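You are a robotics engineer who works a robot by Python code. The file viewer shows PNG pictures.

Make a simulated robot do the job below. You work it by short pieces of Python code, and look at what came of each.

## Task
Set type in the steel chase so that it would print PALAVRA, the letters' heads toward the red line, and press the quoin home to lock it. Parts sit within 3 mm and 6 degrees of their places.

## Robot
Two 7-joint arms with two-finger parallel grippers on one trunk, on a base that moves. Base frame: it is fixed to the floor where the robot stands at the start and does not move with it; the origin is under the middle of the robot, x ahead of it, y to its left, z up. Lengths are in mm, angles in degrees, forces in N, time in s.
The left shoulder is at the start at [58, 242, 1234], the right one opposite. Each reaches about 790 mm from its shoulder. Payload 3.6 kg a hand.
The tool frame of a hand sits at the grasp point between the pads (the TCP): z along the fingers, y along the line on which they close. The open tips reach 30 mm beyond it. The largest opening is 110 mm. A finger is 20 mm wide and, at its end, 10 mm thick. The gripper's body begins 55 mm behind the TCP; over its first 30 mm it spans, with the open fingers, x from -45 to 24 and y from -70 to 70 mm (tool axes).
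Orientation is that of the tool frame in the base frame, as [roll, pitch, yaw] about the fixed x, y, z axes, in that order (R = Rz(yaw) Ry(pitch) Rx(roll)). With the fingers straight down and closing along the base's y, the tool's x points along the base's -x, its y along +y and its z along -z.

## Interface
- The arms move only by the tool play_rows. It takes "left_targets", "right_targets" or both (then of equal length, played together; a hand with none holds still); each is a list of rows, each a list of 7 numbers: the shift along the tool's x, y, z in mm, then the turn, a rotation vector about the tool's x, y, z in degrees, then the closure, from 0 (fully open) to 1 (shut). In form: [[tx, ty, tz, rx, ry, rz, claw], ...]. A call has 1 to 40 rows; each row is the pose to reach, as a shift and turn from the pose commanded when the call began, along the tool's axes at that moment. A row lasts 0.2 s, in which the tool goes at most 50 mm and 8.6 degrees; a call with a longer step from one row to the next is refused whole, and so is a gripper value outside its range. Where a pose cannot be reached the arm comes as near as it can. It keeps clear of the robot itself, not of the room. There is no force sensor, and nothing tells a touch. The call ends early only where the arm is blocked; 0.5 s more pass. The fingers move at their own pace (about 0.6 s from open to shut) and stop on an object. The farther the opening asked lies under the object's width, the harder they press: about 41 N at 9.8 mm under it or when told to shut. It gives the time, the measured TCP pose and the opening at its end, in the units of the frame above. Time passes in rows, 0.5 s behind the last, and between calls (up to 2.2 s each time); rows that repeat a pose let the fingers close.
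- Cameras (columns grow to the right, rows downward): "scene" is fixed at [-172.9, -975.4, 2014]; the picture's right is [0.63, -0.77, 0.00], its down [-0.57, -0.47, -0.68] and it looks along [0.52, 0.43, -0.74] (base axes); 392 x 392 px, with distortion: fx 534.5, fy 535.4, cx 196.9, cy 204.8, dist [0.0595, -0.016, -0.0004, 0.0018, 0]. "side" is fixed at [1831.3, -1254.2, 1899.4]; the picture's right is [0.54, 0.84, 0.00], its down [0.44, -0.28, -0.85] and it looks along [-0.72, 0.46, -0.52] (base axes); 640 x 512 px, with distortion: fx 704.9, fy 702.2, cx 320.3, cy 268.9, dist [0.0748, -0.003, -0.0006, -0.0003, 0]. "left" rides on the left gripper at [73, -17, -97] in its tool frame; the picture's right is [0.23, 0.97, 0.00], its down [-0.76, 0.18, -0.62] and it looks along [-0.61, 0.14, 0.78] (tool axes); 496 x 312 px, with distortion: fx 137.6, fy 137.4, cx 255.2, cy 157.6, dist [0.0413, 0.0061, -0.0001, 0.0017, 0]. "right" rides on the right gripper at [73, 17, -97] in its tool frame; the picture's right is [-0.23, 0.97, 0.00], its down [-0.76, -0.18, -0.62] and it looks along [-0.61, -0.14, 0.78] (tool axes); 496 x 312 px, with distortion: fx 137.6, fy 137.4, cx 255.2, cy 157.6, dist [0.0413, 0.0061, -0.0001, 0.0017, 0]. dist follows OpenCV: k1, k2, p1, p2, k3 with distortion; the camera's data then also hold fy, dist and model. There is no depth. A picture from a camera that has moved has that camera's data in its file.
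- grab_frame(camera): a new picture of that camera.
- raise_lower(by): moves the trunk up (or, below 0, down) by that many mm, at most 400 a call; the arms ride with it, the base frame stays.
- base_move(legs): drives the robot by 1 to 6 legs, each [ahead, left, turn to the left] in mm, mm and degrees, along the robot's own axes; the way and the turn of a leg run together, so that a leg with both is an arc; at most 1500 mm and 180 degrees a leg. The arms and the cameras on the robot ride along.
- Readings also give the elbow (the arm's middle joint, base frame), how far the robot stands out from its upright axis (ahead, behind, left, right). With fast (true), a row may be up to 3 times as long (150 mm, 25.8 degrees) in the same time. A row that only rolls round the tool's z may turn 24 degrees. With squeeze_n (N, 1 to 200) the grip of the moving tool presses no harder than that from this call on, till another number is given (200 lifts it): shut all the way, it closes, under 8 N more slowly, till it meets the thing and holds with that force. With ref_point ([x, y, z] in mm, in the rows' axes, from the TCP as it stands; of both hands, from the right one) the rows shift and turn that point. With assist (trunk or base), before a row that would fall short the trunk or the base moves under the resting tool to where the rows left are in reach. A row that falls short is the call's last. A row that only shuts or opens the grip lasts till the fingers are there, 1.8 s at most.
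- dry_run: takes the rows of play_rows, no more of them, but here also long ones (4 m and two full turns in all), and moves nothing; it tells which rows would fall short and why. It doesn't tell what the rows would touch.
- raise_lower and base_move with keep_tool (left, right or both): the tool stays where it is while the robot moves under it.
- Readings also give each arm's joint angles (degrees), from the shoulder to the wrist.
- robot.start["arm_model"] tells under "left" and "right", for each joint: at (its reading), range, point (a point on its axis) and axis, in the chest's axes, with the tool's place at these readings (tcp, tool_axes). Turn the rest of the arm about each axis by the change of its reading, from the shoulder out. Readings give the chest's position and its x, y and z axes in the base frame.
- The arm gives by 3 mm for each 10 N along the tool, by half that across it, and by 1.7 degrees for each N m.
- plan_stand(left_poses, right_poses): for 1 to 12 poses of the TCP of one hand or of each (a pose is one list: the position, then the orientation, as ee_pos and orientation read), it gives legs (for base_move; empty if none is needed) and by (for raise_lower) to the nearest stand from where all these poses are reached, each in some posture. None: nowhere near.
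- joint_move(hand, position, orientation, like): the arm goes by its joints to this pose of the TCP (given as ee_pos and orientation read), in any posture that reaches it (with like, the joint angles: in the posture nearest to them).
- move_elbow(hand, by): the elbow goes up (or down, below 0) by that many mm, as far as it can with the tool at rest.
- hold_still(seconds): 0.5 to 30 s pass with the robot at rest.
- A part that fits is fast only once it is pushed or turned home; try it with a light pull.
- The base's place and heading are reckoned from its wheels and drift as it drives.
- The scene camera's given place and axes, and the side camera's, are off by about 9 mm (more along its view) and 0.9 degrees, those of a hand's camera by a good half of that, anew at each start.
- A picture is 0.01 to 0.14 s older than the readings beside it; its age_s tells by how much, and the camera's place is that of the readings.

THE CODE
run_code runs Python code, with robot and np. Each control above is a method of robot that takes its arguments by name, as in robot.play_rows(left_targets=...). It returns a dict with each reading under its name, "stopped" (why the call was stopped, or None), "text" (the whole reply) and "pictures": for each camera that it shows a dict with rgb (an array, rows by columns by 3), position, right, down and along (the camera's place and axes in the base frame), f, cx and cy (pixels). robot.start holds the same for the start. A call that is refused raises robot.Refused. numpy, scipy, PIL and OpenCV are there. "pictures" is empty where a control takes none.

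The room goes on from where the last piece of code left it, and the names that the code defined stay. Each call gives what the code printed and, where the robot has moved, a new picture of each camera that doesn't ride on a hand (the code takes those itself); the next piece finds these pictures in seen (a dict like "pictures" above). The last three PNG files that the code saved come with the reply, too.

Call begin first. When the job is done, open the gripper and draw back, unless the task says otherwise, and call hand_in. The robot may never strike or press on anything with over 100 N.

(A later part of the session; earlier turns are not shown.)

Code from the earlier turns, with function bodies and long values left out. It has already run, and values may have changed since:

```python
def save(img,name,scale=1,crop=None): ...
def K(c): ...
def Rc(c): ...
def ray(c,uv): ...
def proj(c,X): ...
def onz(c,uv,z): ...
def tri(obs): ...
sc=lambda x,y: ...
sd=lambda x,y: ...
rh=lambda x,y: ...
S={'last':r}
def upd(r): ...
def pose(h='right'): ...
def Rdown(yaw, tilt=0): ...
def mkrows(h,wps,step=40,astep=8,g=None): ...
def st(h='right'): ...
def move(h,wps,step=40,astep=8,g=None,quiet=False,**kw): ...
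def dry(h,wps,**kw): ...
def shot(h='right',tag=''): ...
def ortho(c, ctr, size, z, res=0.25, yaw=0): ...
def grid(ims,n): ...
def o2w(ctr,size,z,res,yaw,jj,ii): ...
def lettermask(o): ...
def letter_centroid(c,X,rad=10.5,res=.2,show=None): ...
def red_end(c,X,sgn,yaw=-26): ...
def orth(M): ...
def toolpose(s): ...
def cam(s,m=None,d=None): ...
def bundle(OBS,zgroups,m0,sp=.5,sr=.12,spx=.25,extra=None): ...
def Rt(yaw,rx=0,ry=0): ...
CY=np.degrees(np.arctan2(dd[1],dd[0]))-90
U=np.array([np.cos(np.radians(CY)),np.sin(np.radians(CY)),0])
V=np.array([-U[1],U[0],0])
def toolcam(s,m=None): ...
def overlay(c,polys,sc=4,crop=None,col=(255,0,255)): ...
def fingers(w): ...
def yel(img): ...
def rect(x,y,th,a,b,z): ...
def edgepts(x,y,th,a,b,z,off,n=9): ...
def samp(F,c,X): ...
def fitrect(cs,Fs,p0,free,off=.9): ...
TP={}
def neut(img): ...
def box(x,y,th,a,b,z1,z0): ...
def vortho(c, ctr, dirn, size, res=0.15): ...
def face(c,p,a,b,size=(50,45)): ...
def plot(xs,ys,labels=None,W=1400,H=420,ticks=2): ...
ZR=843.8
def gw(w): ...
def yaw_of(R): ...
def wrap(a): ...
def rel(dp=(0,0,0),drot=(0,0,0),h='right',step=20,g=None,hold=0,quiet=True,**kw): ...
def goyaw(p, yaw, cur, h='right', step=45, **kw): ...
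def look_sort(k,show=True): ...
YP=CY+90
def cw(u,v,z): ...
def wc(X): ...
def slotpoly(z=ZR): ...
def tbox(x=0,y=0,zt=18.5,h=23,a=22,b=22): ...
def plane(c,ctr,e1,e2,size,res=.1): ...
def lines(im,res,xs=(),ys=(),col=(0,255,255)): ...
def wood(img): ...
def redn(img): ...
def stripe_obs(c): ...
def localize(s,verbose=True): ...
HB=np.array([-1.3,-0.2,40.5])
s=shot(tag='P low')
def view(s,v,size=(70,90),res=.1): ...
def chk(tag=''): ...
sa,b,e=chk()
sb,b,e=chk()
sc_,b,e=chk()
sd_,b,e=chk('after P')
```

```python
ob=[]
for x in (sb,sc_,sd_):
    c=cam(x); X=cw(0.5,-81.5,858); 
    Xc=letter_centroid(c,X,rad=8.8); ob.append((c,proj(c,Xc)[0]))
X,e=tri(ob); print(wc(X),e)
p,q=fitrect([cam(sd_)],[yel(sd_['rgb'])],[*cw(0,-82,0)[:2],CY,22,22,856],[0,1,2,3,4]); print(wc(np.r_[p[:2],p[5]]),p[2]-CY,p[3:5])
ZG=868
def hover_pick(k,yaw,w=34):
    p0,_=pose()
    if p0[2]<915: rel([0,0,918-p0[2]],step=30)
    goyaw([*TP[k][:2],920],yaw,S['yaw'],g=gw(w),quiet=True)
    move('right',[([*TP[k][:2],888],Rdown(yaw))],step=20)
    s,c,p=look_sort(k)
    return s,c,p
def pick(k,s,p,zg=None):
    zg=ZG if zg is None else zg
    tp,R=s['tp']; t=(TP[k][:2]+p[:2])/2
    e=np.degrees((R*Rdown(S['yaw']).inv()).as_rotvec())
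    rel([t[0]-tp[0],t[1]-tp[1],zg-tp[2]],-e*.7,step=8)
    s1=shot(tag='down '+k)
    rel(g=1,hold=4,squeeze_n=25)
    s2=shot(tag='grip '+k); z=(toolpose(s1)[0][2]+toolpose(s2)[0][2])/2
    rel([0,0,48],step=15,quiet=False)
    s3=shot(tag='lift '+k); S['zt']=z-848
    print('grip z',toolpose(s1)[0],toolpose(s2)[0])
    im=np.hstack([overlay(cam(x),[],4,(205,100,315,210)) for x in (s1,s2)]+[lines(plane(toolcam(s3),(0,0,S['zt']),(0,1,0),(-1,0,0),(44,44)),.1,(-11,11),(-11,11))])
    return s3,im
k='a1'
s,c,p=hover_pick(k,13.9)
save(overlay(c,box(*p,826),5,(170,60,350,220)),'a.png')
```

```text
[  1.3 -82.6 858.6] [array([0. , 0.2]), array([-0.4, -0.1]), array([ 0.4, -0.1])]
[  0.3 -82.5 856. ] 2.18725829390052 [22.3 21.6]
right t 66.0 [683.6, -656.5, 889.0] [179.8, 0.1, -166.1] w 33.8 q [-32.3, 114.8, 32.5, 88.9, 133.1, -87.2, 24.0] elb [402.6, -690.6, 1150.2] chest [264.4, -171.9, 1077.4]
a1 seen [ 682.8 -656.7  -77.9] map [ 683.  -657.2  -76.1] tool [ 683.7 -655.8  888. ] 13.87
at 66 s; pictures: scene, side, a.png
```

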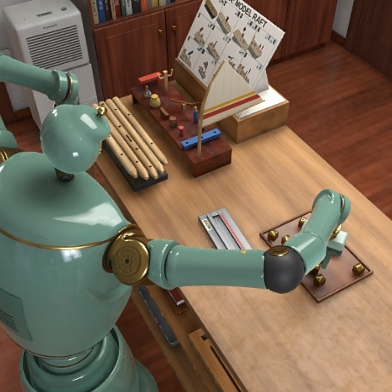

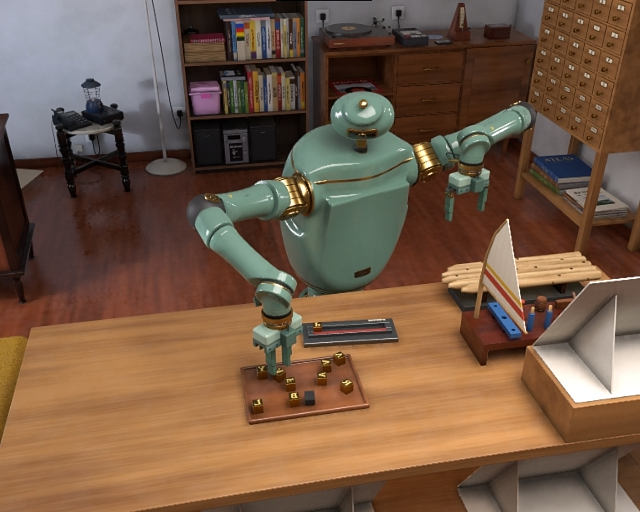

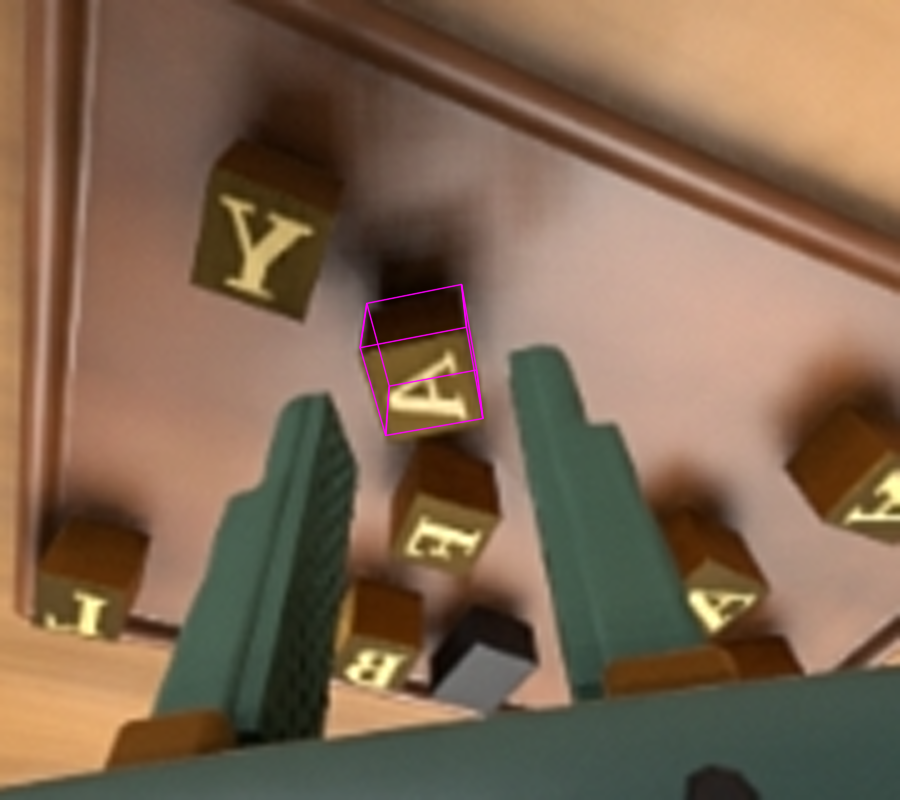

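```python
s3,im=pick(k,s,p); save(im,'a.png')
def hover_place(v,zfoot=862):
    z=zfoot+S['zt']+22
    goyaw(cw(0,v,925),YP,S['yaw'],quiet=True)
    move('right',[(cw(0,v,z),Rdown(YP))],step=15,quiet=True)
HB=np.array([0,-0.2,S['zt']+22])
hover_place(-58.5)
s,b,e=chk('A hover')
save(np.hstack([view(s,-60,(60,90)),lines(plane(toolcam(s),(0,0,S['zt']),(0,1,0),(-1,0,0),(60,90)),.1,(-11,11),(-11,11))]),'b.png')
```

```text
right t 69.7 [683.2, -657.2, 913.9] [179.8, 0.0, -166.2] w 21.2 q [-28.1, 114.9, 32.5, 88.6, 136.3, -92.5, 25.6] elb [399.4, -691.6, 1158.4] chest [264.4, -170.6, 1076.6]
grip z [ 683.3 -657.6  866.7] [ 682.5 -657.   867. ]
loc uvz [-0.69, -58.89, 903.11] raw [-0.36, -58.09, 903.32] rot(U,V,z) [-0.16, 0.05, 0.12] n 27 ends [-93.2] rms 0.62
   foot [-0.53, -59.01, 862.28] w 21.2
at 72 s; pictures: scene, side, a.png, b.png
```

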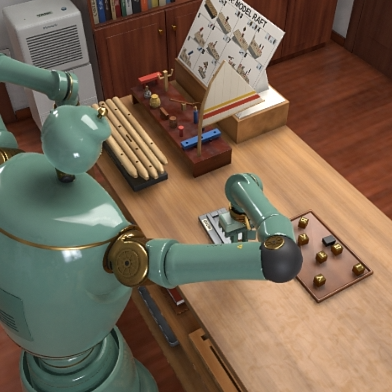

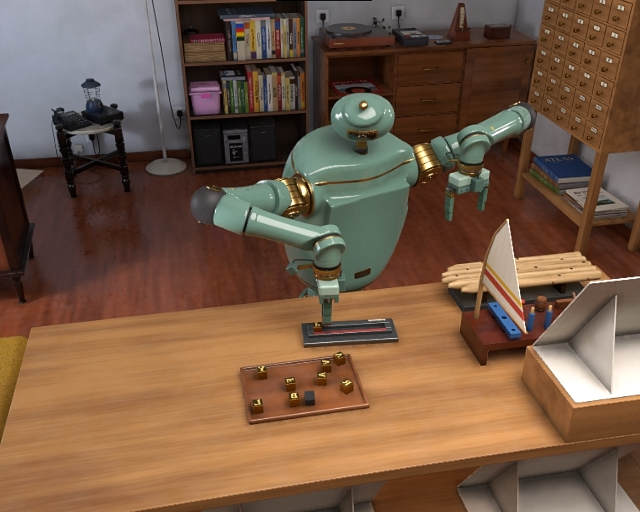

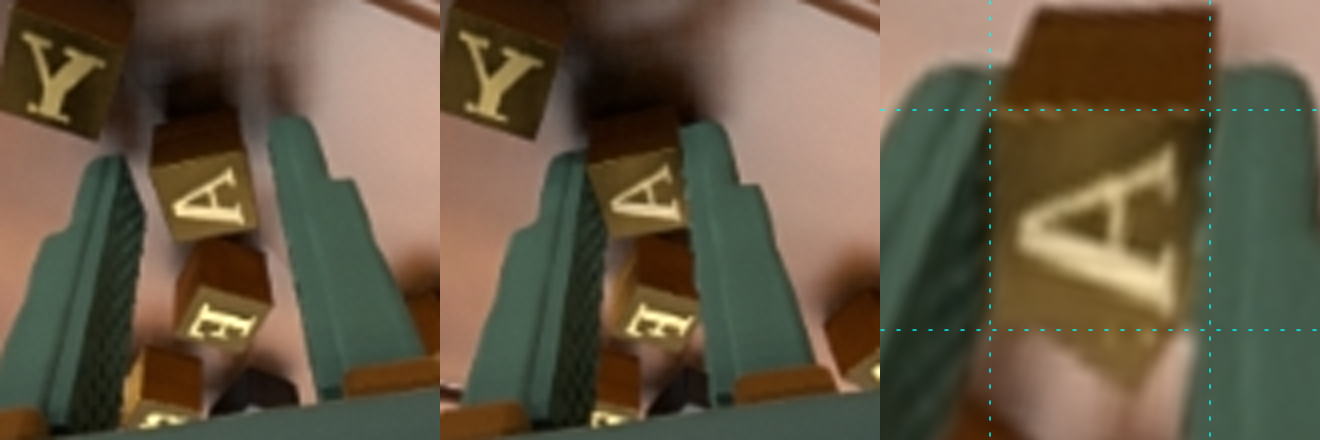

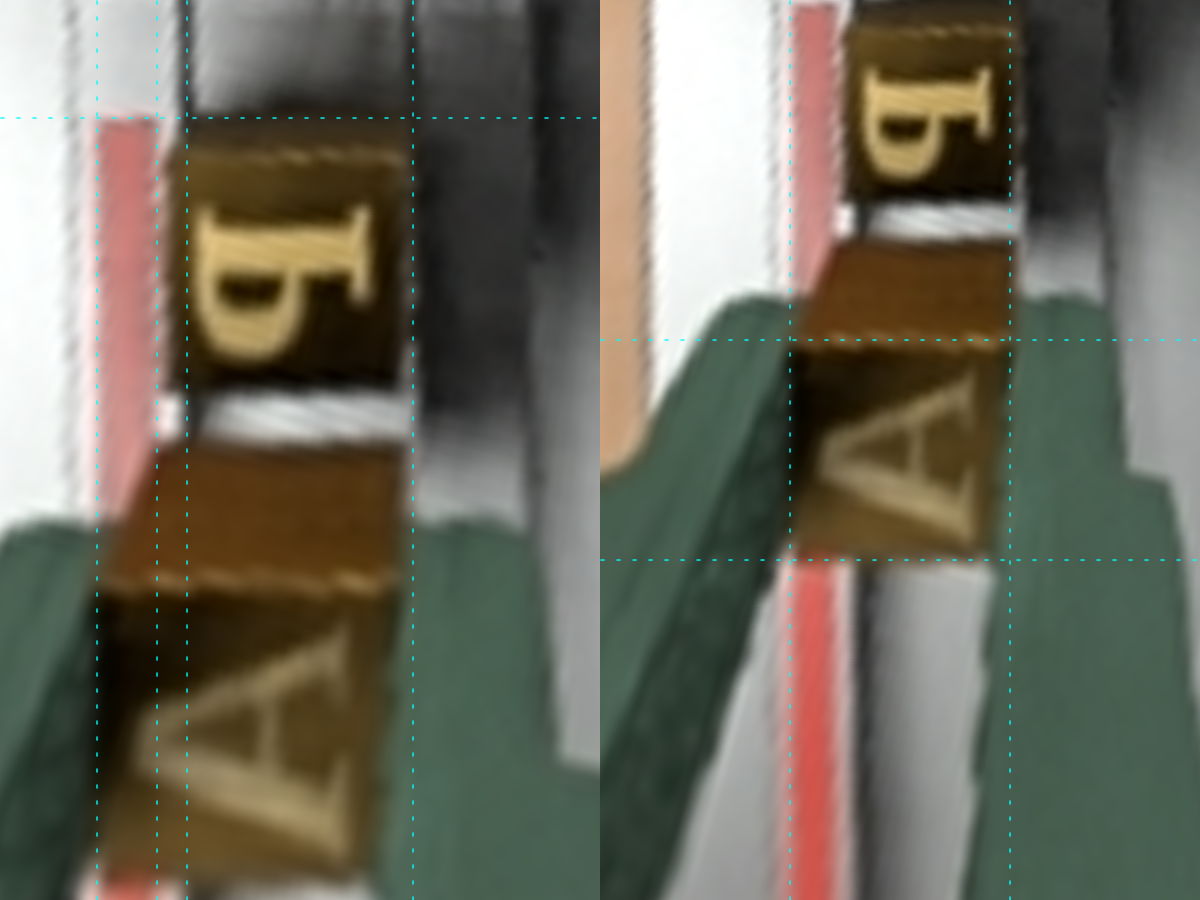

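```python
def enter(vt,b,e,gap=2.5):
    rel(-b[0]*U+(vt+gap-b[1])*V+np.array([0,0,846.8-b[2]]),-e*.6,step=5)
    for it in range(4):
        s,b,e=chk('align')
        if abs(b[0])<.22 and abs(e[2])<.5: break
        rel(-b[0]*U,[0,0,-e[2]*.7 if abs(e[2])>.3 else 0],step=5)
    z0=b[2]; dz=840.5-z0
    rel([0,0,dz],step=1.5)
    s2,b2,e2=chk('entered')
    print('asked',round(dz,1),'got',round(b2[2]-z0,1))
    return s,s2,b2
def toolview(s,size=(44,60)): return lines(plane(toolcam(s),(0,0,S['zt']),(0,1,0),(-1,0,0),size),.1,(-11,11),(-11,11))
HB[0]=-.3
vt=-60.3
sa,sb,b=enter(vt,b,e)
save(np.hstack([view(sa,vt-5,(50,80)),view(sb,vt-5,(50,80)),toolview(sb,(50,80))]),'b.png')
```

```text
loc uvz [0.1, -58.21, 886.75] raw [1.02, -57.95, 886.9] rot(U,V,z) [-0.01, 0.0, 0.06] n 21 ends [-93.2] rms 0.36
   foot [0.29, -57.92, 845.92] w 21.2
loc uvz [-0.65, -58.49, 886.86] raw [-0.52, -58.68, 886.85] rot(U,V,z) [-0.01, 0.03, 0.13] n 21 ends [-93.2] rms 0.35
   foot [-0.47, -58.19, 846.04] w 21.2
loc uvz [-0.59, -58.58, 886.82] raw [-0.41, -58.68, 886.84] rot(U,V,z) [-0.02, 0.04, 0.14] n 21 ends [-93.2] rms 0.4
   foot [-0.42, -58.29, 845.99] w 21.2
loc uvz [0.18, -58.12, 886.21] raw [0.39, -57.83, 886.34] rot(U,V,z) [-0.04, -0.0, 0.06] n 21 ends [-93.2] rms 0.36
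   foot [0.38, -57.84, 845.39] w 21.2
loc uvz [-0.39, -57.88, 881.88] raw [-0.58, -57.02, 882.04] rot(U,V,z) [-0.08, -0.09, 0.17] n 20 ends [-93.2] rms 0.82
   foot [-0.12, -57.64, 841.05] w 21.2
asked -4.9 got -4.3
at 76 s; pictures: scene, side, b.png
```

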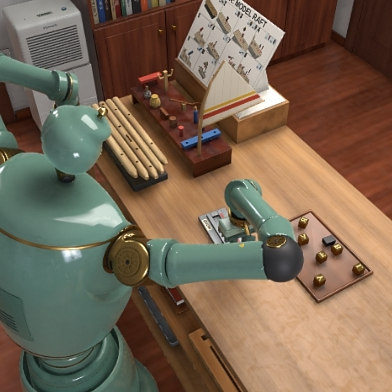

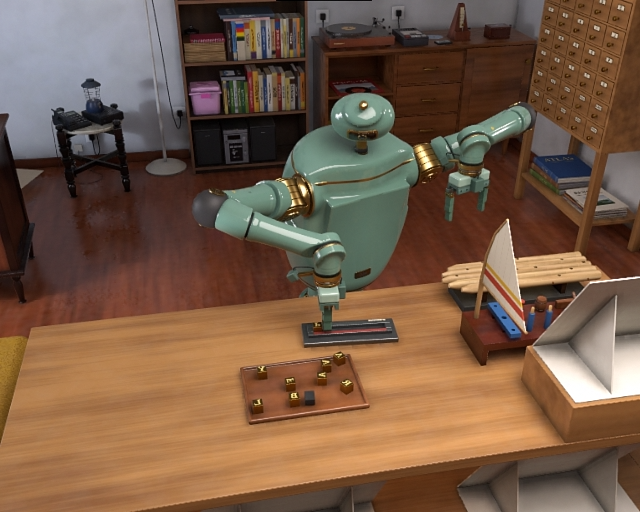

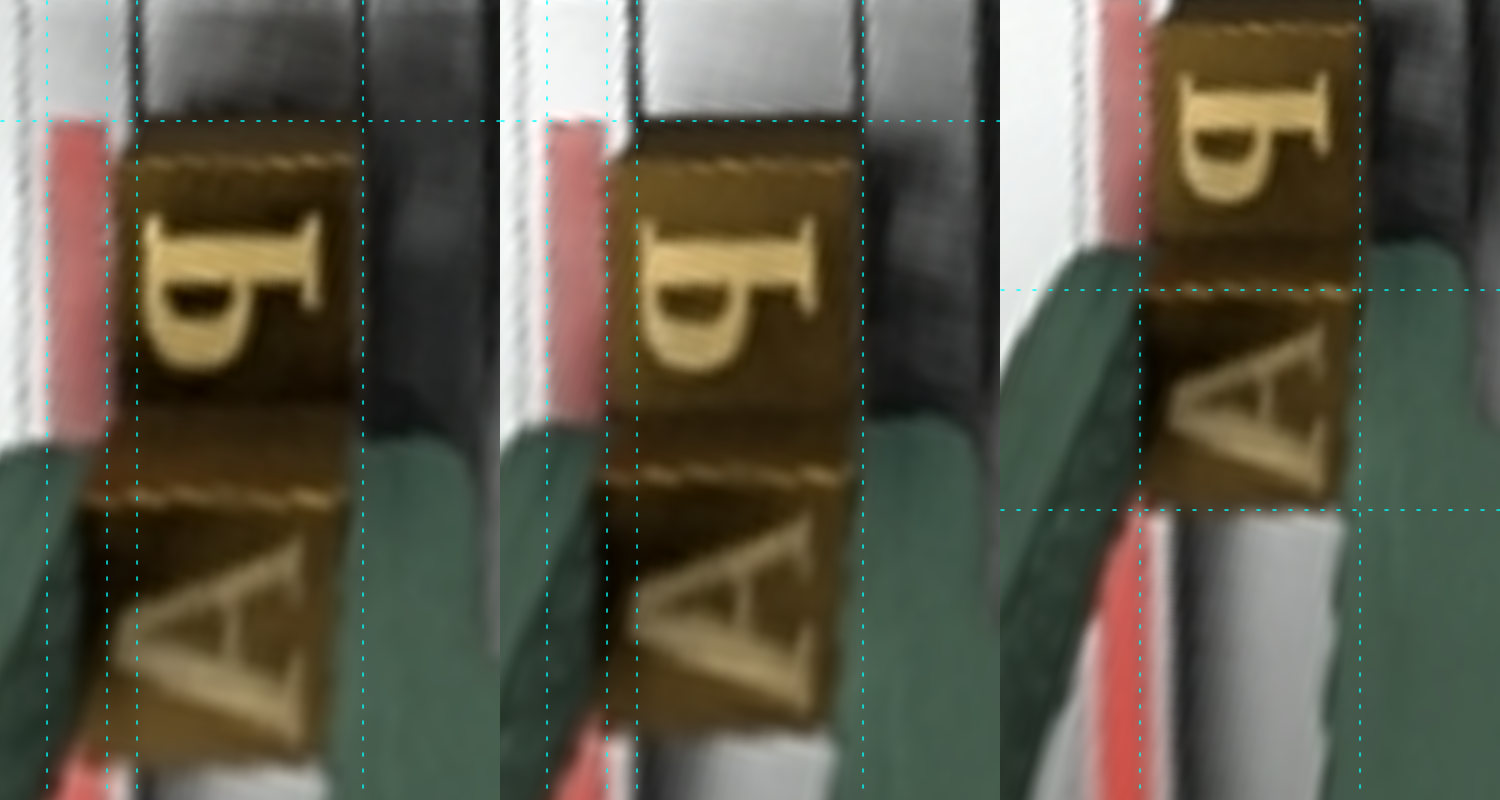

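```python
def seat(vt,b,pre=.6):
    rel([0,0,836.2-b[2]],step=1.5)
    s,b,e=chk('low')
    if b[2]>838.3: print('NOT DOWN'); return None,None
    rel((vt-pre-b[1])*V,step=1)
    s,b,e=chk('slid')
    rel([0,0,max(834.3-b[2],-2.5)],step=1)
    s1,b,e=chk('seated')
    rel(g=gw(30),hold=2)
    rel([0,0,26],step=10)
    rel(min(60,85-vt)*V,step=30)
    s2,b,e=chk('after')
    return s1,s2
def lineview(s,v=0,size=(200,44),res=.125,n=7):
    im=ortho(cam(s),cw(0,v,0),size,856,res=res,yaw=CY)
    return lines(im,res,[v-(-93.3+22*i) for i in range(n+1)]+[v-93.2],(-11,11))
s1,s2=seat(vt,b)
if s1: save(lineview(s2),'a.png'); save(np.hstack([view(s1,vt-5,(50,80)),toolview(s1,(50,80))]),'b.png')
```

```text
loc uvz [-0.16, -57.3, 876.38] raw [0.54, -56.93, 876.58] rot(U,V,z) [-0.06, 0.01, 0.13] n 18 ends [-93.2] rms 0.66
   foot [0.03, -57.04, 835.56] w 21.2
loc uvz [-0.58, -60.65, 876.89] raw [0.54, -59.89, 877.16] rot(U,V,z) [0.2, -0.07, 0.06] n 17 ends [-93.2] rms 0.63
   foot [-0.33, -60.21, 836.07] w 21.2
loc uvz [-0.52, -60.62, 876.78] raw [0.61, -59.81, 877.05] rot(U,V,z) [0.18, -0.07, 0.07] n 18 ends [-93.2] rms 0.4
   foot [-0.28, -60.19, 835.95] w 21.2
loc uvz [0.26, -1.35, 900.05] raw [0.95, -1.78, 900.04] rot(U,V,z) [-0.06, 0.13, 0.04] n 32 ends [-93.2, 93.2] rms 0.26
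   foot [0.36, -1.09, 859.22] w 30.4
at 82 s; pictures: scene, side, a.png, b.png
```

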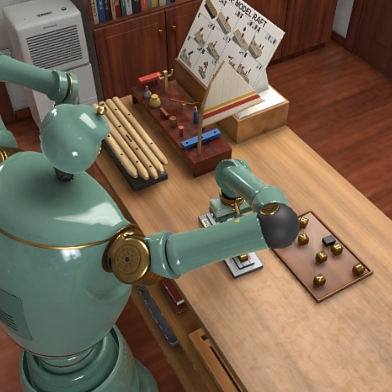

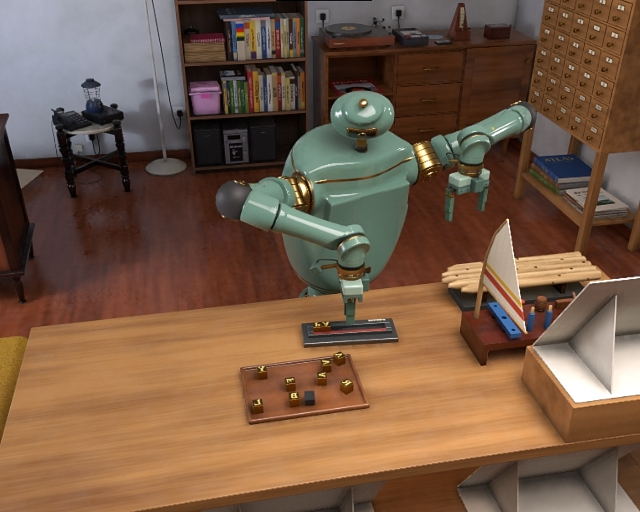

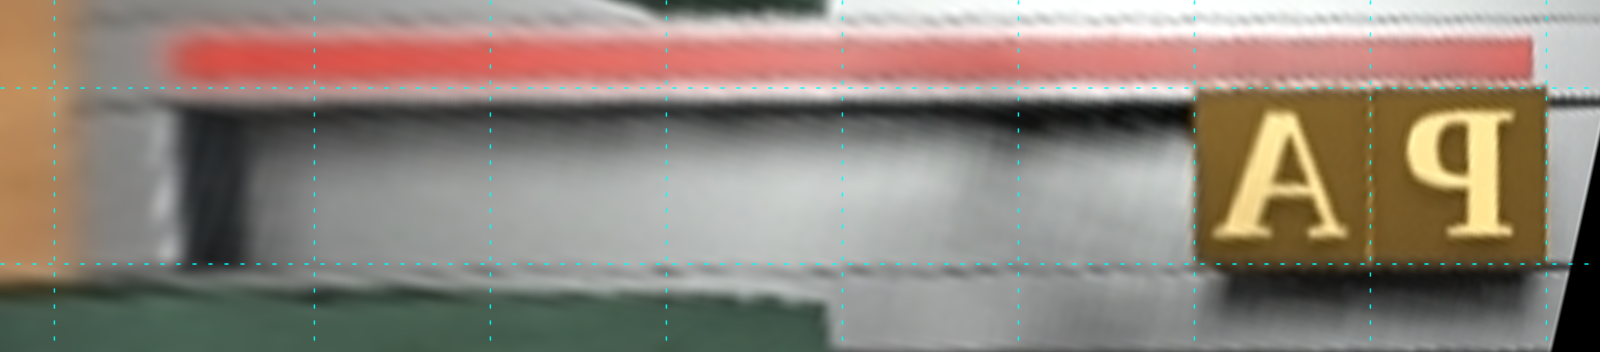

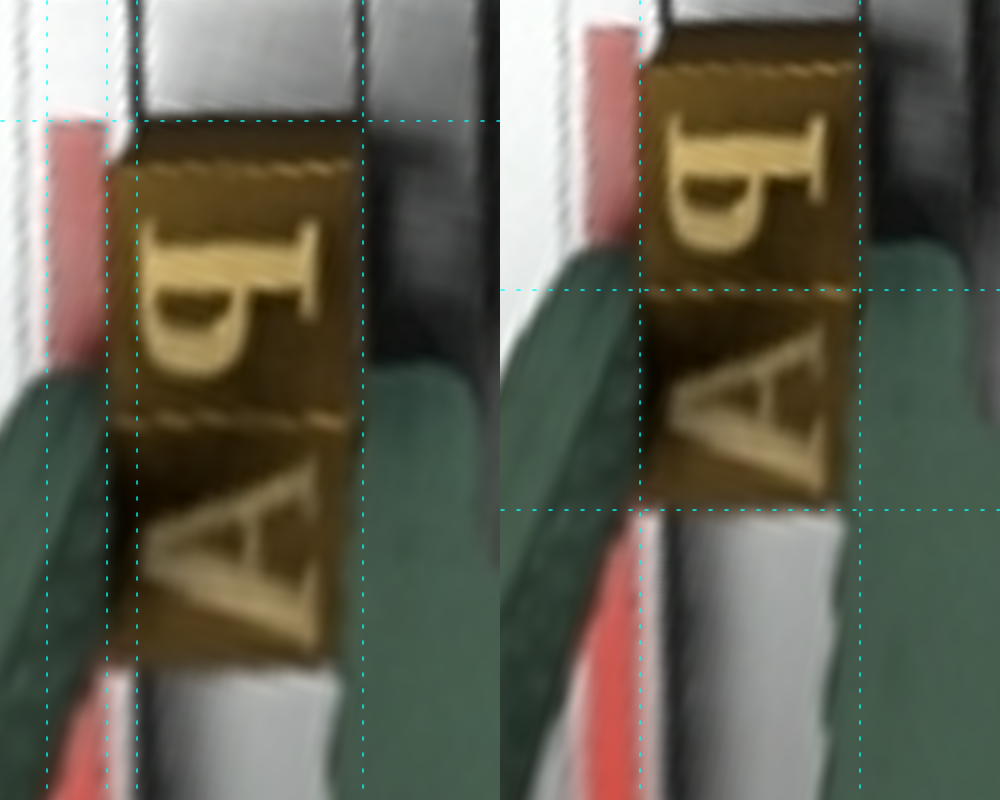

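```python
k='L'
s,c,p=hover_pick(k,-110.4)
save(overlay(c,box(*p,826),5,(170,60,350,220)),'a.png')
```

```text
right t 89.4 [750.9, -747.5, 889.9] [-179.9, -0.1, 69.5] w 34.2 q [-50.6, 128.9, 35.7, 46.4, 153.0, -91.4, 121.3] elb [483.3, -645.4, 1130.1] chest [266.0, -170.8, 1072.8]
L seen [ 749.4 -748.2  156.8] map [ 750.9 -749.1  159.6] tool [ 750.9 -747.8  889.8] -110.56
at 89 s; pictures: scene, side, a.png
```

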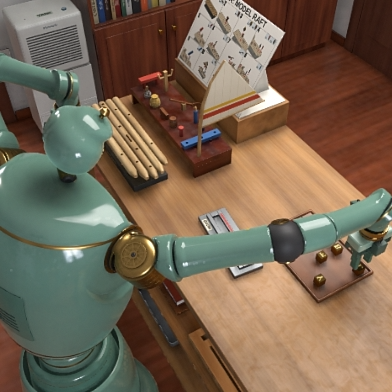

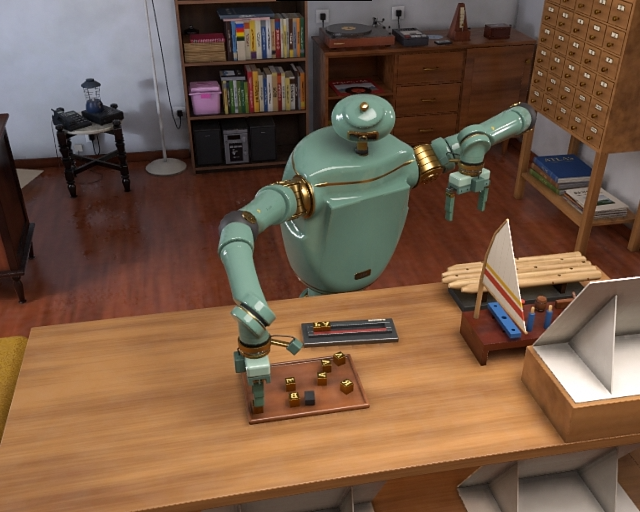

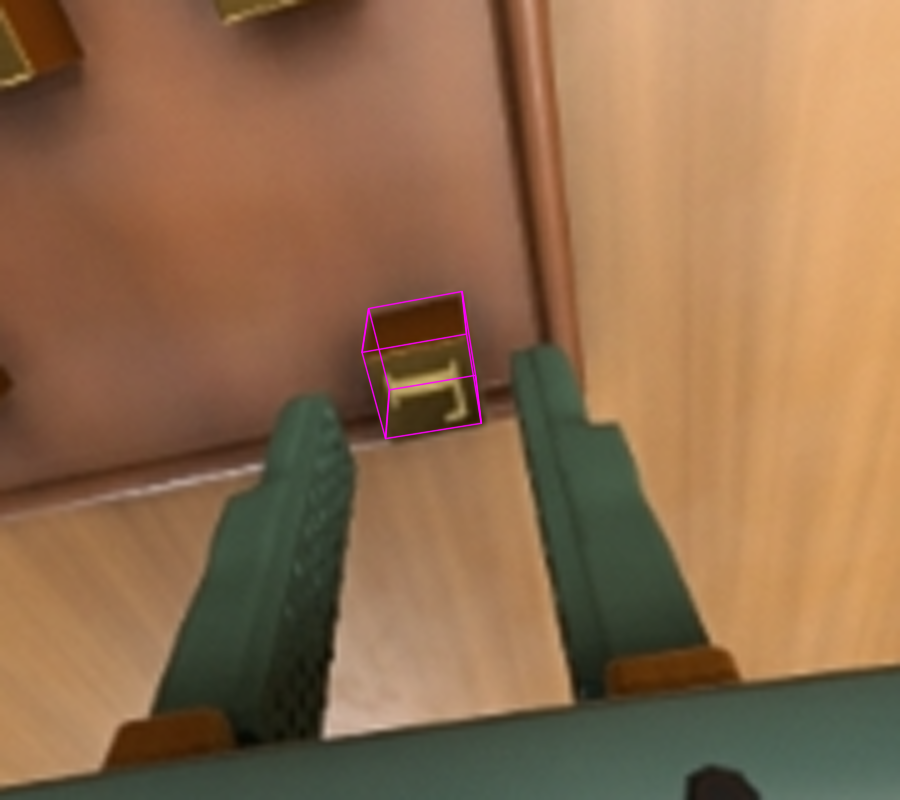

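```python
s3,im=pick(k,s,p); save(im,'a.png')
HB=np.array([0,-0.2,S['zt']+22]); vt=-38.3
hover_place(vt+2.5)
s,b,e=chk('hover')
save(np.hstack([view(s,vt-5,(50,80)),toolview(s,(50,80))]),'b.png')
```

```text
right t 93.3 [748.8, -749.1, 915.2] [179.8, 0.4, 69.5] w 21.4 q [-49.3, 128.0, 39.5, 46.4, 150.9, -96.0, 124.2] elb [478.5, -647.5, 1139.0] chest [264.0, -171.2, 1074.9]
grip z [ 749.9 -749.2  867. ] [ 750.1 -749.1  867.4]
loc uvz [-1.57, -36.53, 902.98] raw [-1.84, -36.23, 903.59] rot(U,V,z) [-0.02, 0.05, 0.16] n 22 ends [-93.2, 93.2] rms 0.45
   foot [-1.4, -36.54, 861.75] w 21.3
at 99 s; pictures: scene, side, a.png, b.png
```

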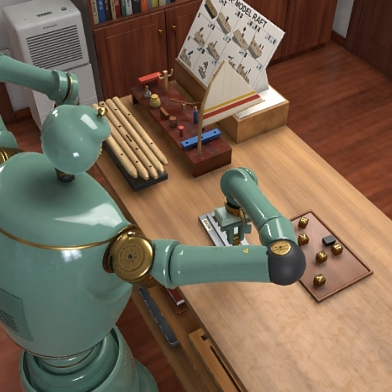

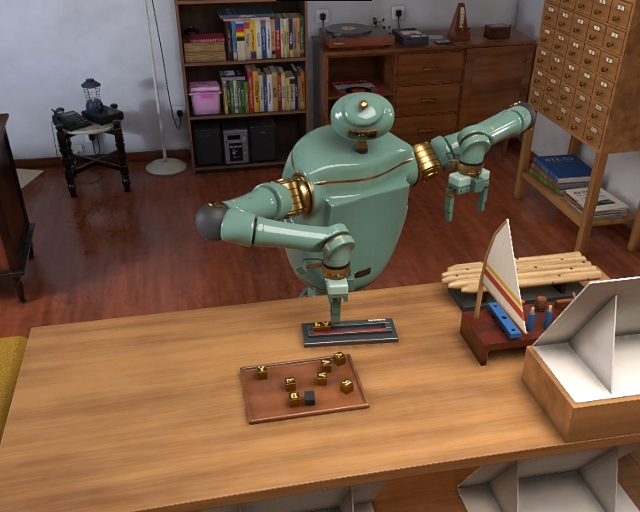

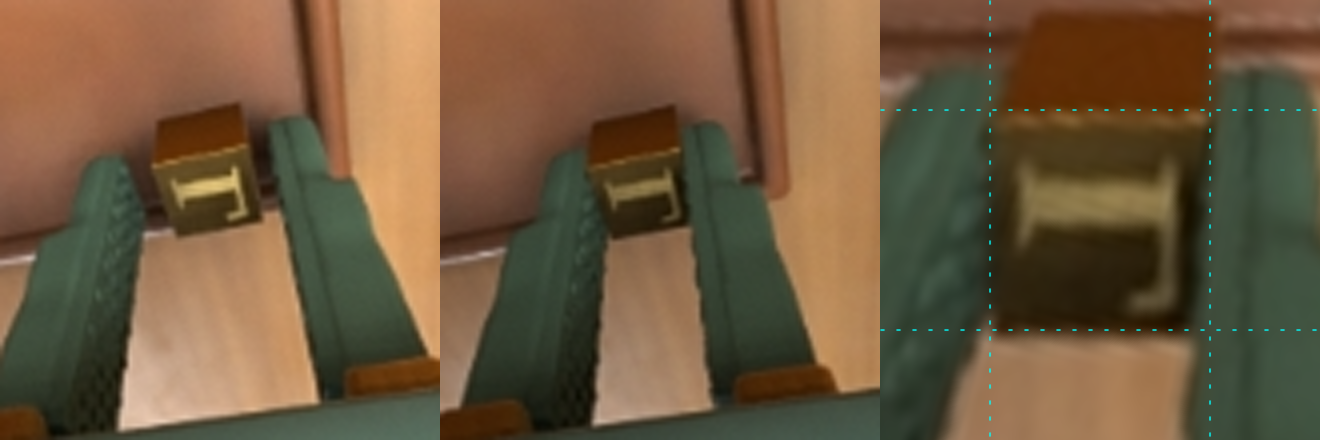

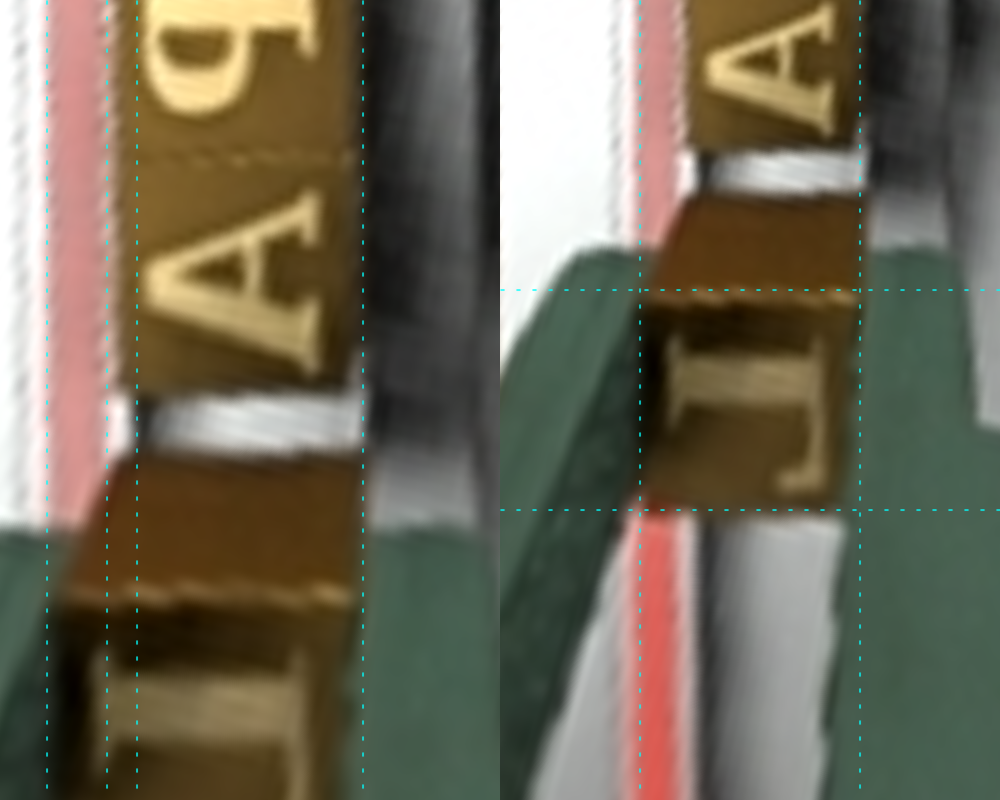

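```python
def place(vt,b,e,x):
    b=b.copy(); b[1]-=x-HB[0]; HB[0]=x
    sa,sb,b=enter(vt,b,e)
    ims=[view(sa,vt-5,(44,70)),view(sb,vt-5,(44,70))]
    if b[2]<842.2:
        s1,s2=seat(vt,b)
        if s1: save(lineview(s2),'a.png'); ims+=[view(s1,vt-5,(44,70)),toolview(s1,(44,70))]
    else: print('did not enter')
    save(np.hstack(ims),'b.png')
place(vt,b,e,-.9)
```

```text
loc uvz [0.73, -36.21, 888.24] raw [1.46, -35.52, 888.37] rot(U,V,z) [0.1, 0.05, 0.11] n 22 ends [-93.2] rms 0.34
   foot [0.9, -35.24, 847.01] w 21.3
loc uvz [-0.12, -36.09, 888.16] raw [-0.28, -36.14, 888.12] rot(U,V,z) [0.1, -0.0, 0.12] n 21 ends [-93.2] rms 0.32
   foot [0.08, -35.12, 846.93] w 21.3
loc uvz [0.16, -36.03, 882.71] raw [-0.04, -35.41, 882.73] rot(U,V,z) [0.03, 0.04, 0.07] n 20 ends [-93.2] rms 0.35
   foot [0.33, -35.11, 841.48] w 21.3
asked -6.4 got -5.5
loc uvz [0.26, -36.21, 877.5] raw [1.28, -35.42, 877.66] rot(U,V,z) [0.08, 0.11, 0.16] n 17 ends [-93.2] rms 0.37
   foot [0.38, -35.25, 836.27] w 21.3
loc uvz [0.2, -38.91, 876.08] raw [0.82, -38.72, 876.22] rot(U,V,z) [0.24, -0.01, 0.15] n 17 ends [-93.2] rms 0.48
   foot [0.41, -37.84, 834.85] w 21.3
loc uvz [0.21, -38.87, 876.07] raw [0.86, -38.71, 876.21] rot(U,V,z) [0.24, 0.01, 0.1] n 18 ends [-93.2] rms 0.35
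   foot [0.41, -37.8, 834.85] w 21.3
loc uvz [-0.02, 20.11, 902.07] raw [0.02, 20.1, 902.06] rot(U,V,z) [0.18, 0.04, 0.07] n 30 ends [93.2] rms 0.19
   foot [0.15, 21.14, 860.84] w 30.2
at 108 s; pictures: scene, side, a.png, b.png
```

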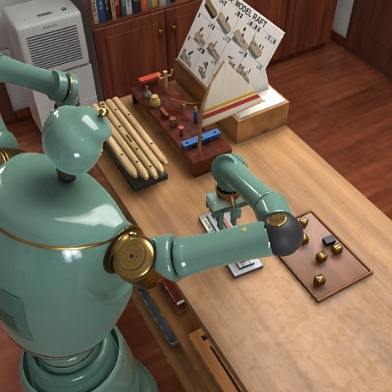

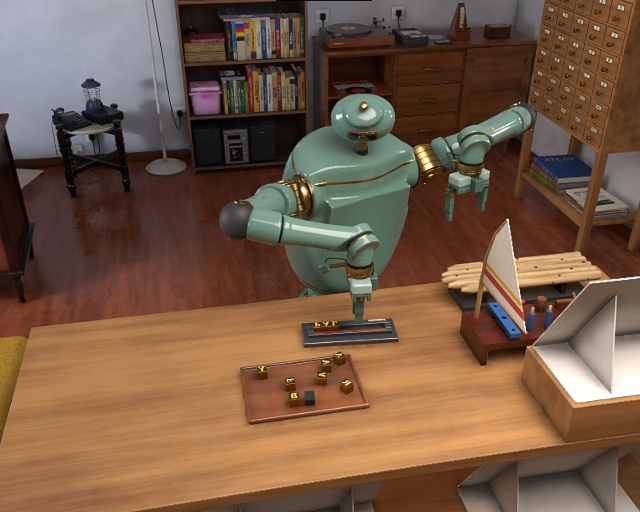

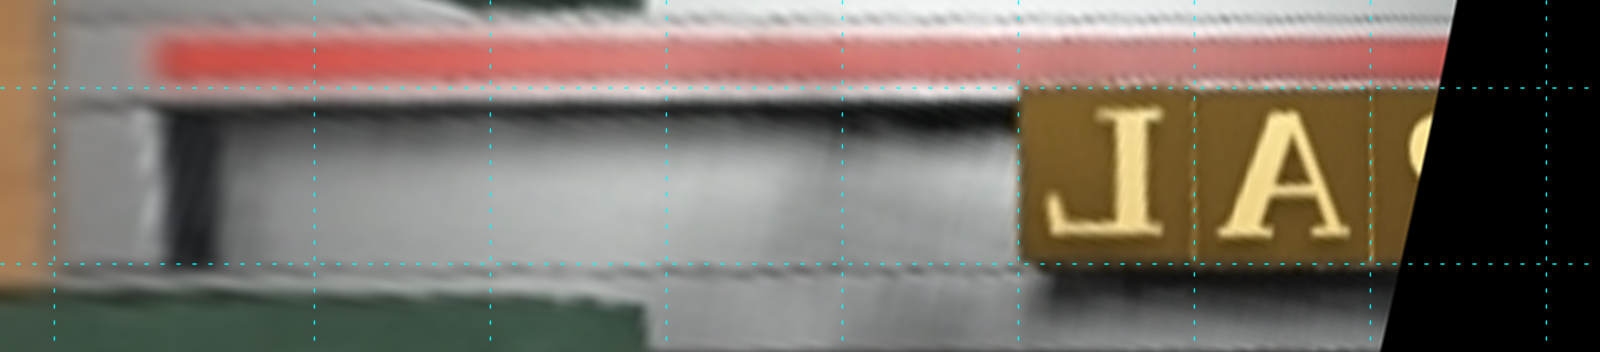

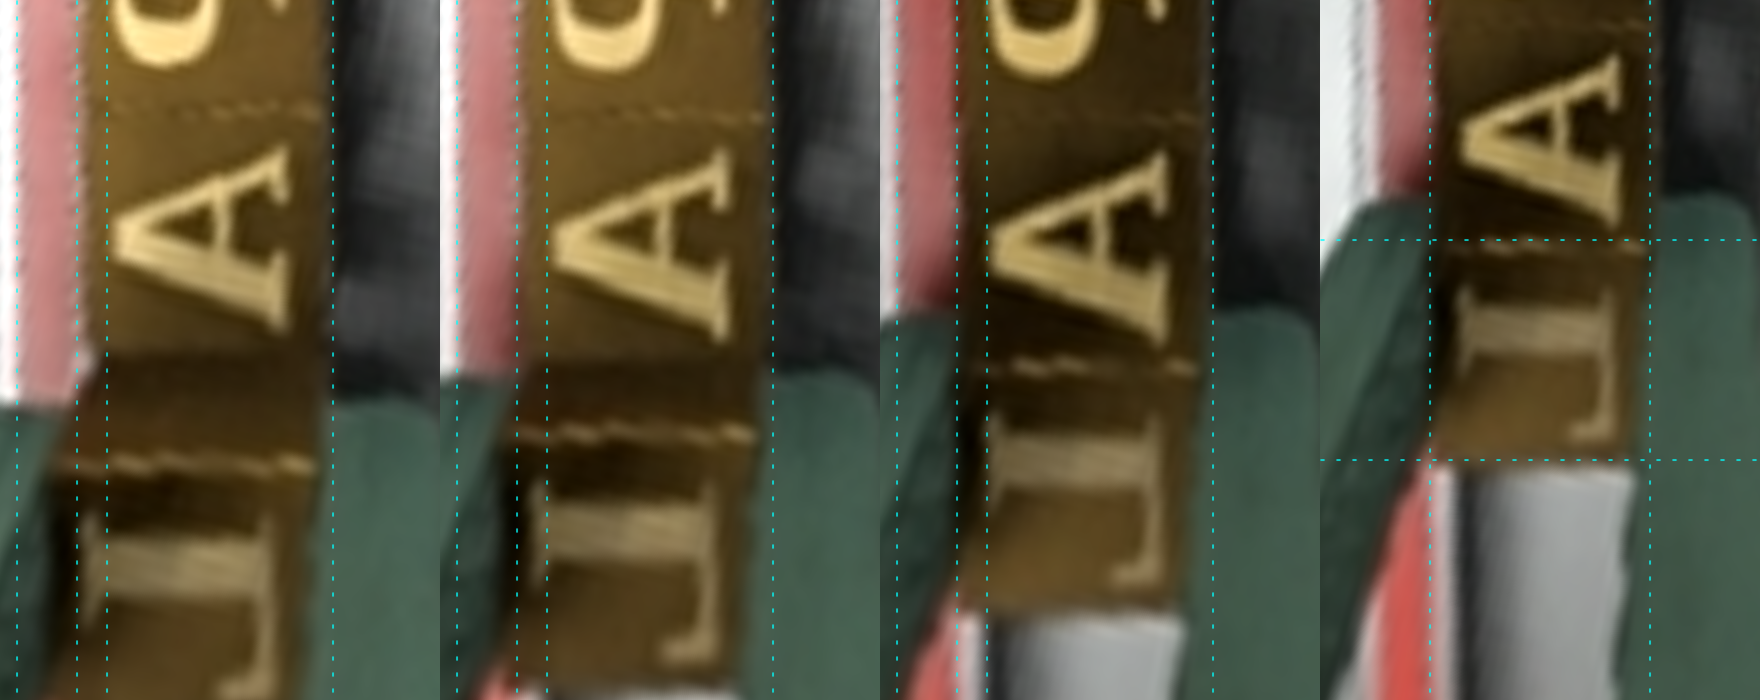

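```python
k='a3'
s,c,p=hover_pick(k,159.2,w=32)
def fingerprint(p,w,z):
    u=np.array([np.cos(np.radians(p[2])),np.sin(np.radians(p[2]))])
    return [rect(*(p[:2]+sg*(w/2+5)*u),p[2],10,20,z) for sg in(1,-1)]
save(overlay(c,box(*p,826)+fingerprint(TP[k],32,848),5,(170,60,350,220)),'a.png')
```

```text
right t 112.0 [711.1, -546.3, 888.7] [-180.0, -0.5, -20.9] w 31.8 q [-54.4, 120.4, 62.4, 94.5, 127.9, -95.0, -99.0] elb [450.9, -668.7, 1126.3] chest [261.4, -170.7, 1079.5]
a3 seen [ 712.  -547.6   67.8] map [ 712.8 -546.8   69.2] tool [ 712.1 -546.5  888.7] 159.06
at 112 s; pictures: scene, side, a.png
```

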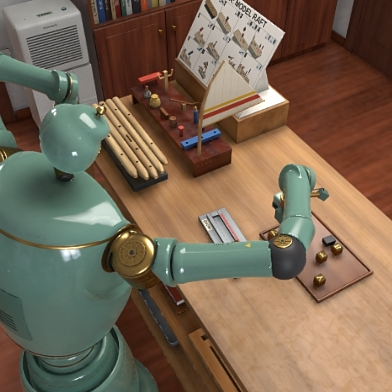

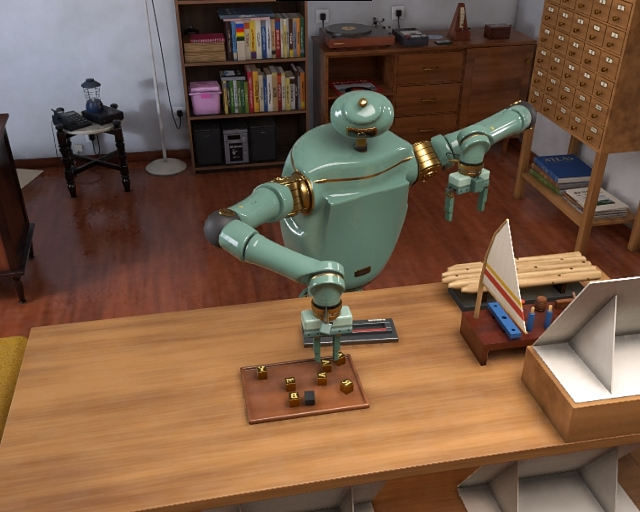

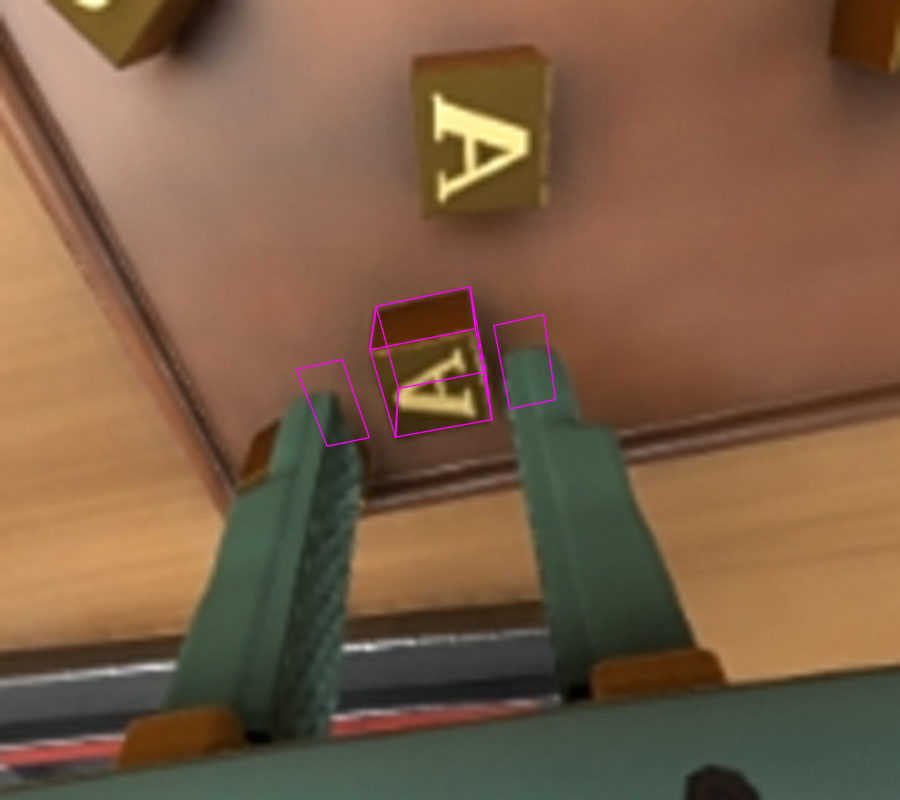

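```python
def fetch(k,s,p,vt):
    hd=np.array([np.cos(np.radians(S['yaw'])),np.sin(np.radians(S['yaw']))])
    p=p.copy(); p[:2]+=1.2*hd
    s3,im=pick(k,s,p); save(im,'a.png')
    HB[:]=[0,-0.2,S['zt']+22]
    hover_place(vt+2.5)
    s,b,e=chk('hover')
    save(np.hstack([view(s,vt-5,(50,80)),toolview(s,(50,80))]),'b.png')
    return s,b,e
vt=-16.2
s,b,e=fetch(k,s,p,vt)
```

```text
right t 115.9 [712.0, -546.9, 916.5] [-179.8, 0.2, -20.8] w 21.3 q [-45.2, 121.8, 55.3, 94.2, 133.9, -96.0, -100.1] elb [449.5, -666.4, 1147.7] chest [263.9, -170.7, 1076.1]
grip z [ 712.3 -545.8  867.3] [ 712.9 -547.   867.5]
loc uvz [0.29, -13.55, 903.68] raw [0.47, -13.19, 903.38] rot(U,V,z) [-0.12, 0.01, 0.04] n 18 ends [-93.2, 93.2] rms 0.47
   foot [0.48, -13.64, 862.3] w 21.3
at 120 s; pictures: scene, side, a.png, b.png
```

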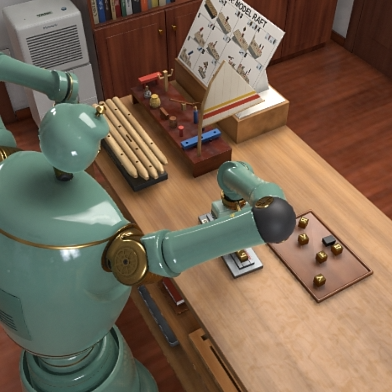

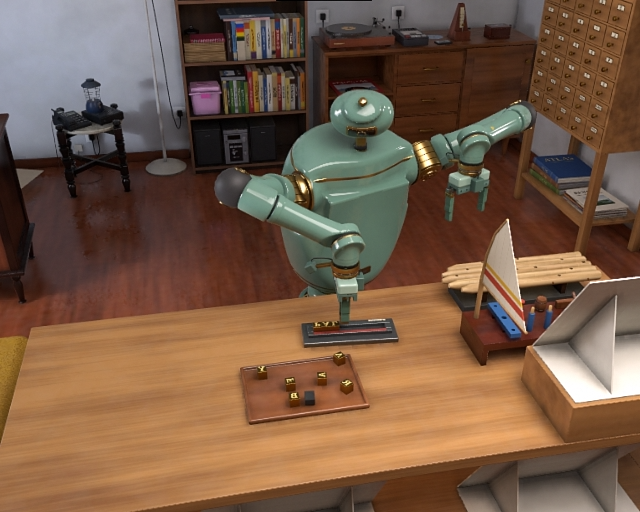

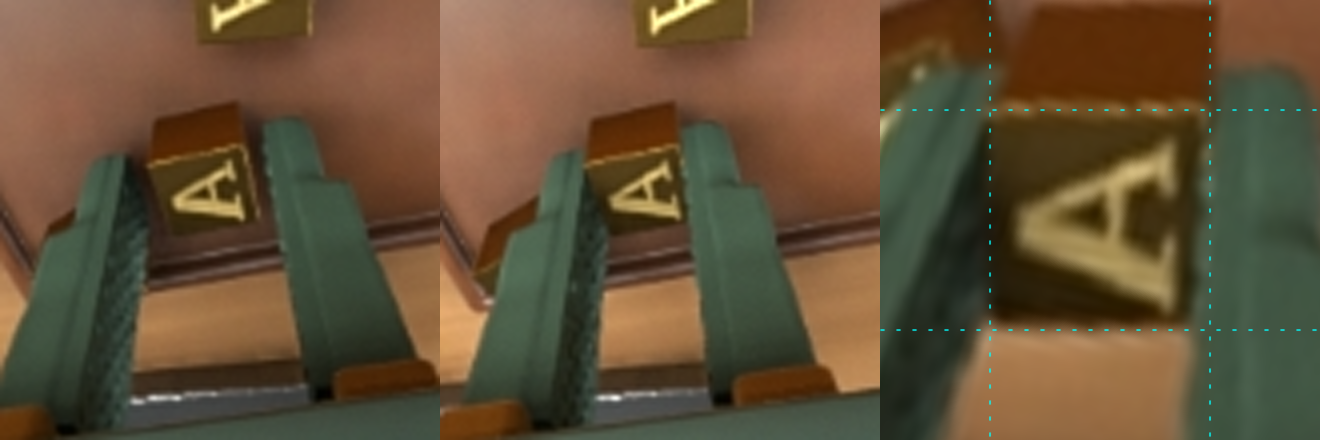

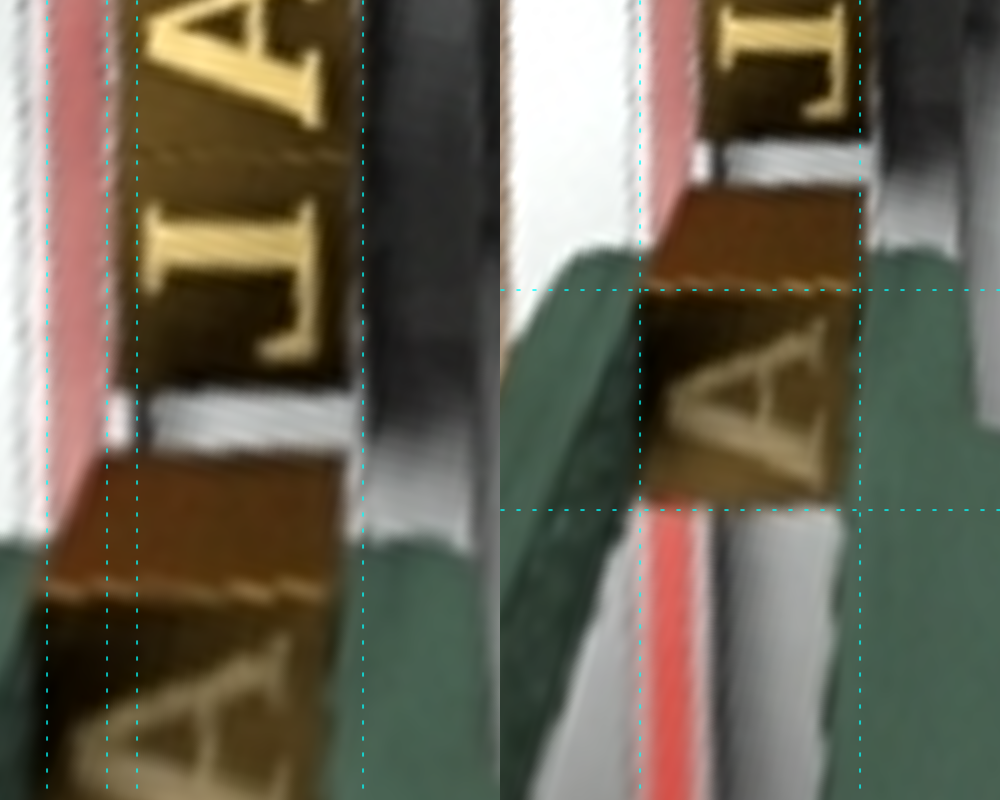

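```python
place(vt,b,e,.2)
```

```text
loc uvz [-0.45, -13.28, 888.73] raw [0.12, -13.63, 889.98] rot(U,V,z) [-0.14, 0.04, 0.07] n 17 ends [-93.2, 93.2] rms 0.34
   foot [-0.29, -13.58, 847.35] w 21.3
loc uvz [-0.41, -13.33, 888.95] raw [0.13, -13.62, 890.04] rot(U,V,z) [-0.13, 0.04, 0.08] n 17 ends [-93.2, 93.2] rms 0.36
   foot [-0.24, -13.63, 847.57] w 21.3
loc uvz [1.05, -13.14, 888.92] raw [1.0, -12.6, 888.77] rot(U,V,z) [-0.14, -0.0, 0.06] n 18 ends [-93.2, 93.2] rms 0.49
   foot [1.25, -13.45, 847.54] w 21.3
loc uvz [-0.66, -13.33, 888.98] raw [-0.43, -13.08, 889.12] rot(U,V,z) [-0.16, -0.05, 0.12] n 16 ends [-93.2, 93.2] rms 0.37
   foot [-0.43, -13.64, 847.59] w 21.3
loc uvz [-0.11, -13.57, 881.26] raw [0.26, -13.48, 881.34] rot(U,V,z) [-0.12, -0.01, 0.06] n 17 ends [-93.2, 93.2] rms 0.32
   foot [0.1, -13.86, 839.88] w 21.3
asked -7.1 got -7.7
loc uvz [-0.29, -13.26, 877.78] raw [-0.06, -12.27, 877.67] rot(U,V,z) [-0.18, -0.11, 0.05] n 17 ends [-93.2, 93.2] rms 0.51
   foot [-0.01, -13.59, 836.4] w 21.3
loc uvz [-0.52, -15.61, 878.84] raw [-0.42, -15.31, 879.61] rot(U,V,z) [-0.01, -0.22, 0.08] n 17 ends [-93.2, 93.2] rms 0.25
   foot [-0.16, -15.82, 837.46] w 21.3
loc uvz [-0.34, -15.72, 877.93] raw [-0.77, -15.1, 878.23] rot(U,V,z) [0.12, -0.16, 0.1] n 17 ends [-93.2, 93.2] rms 0.42
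   foot [-0.03, -15.83, 836.55] w 21.3
loc uvz [-1.51, 43.42, 900.62] raw [-1.91, 43.48, 900.59] rot(U,V,z) [0.04, -0.1, 0.06] n 17 ends [93.2] rms 0.18
   foot [-1.24, 43.24, 859.23] w 30.4
at 130 s; pictures: scene, side, a.png, b.png
```

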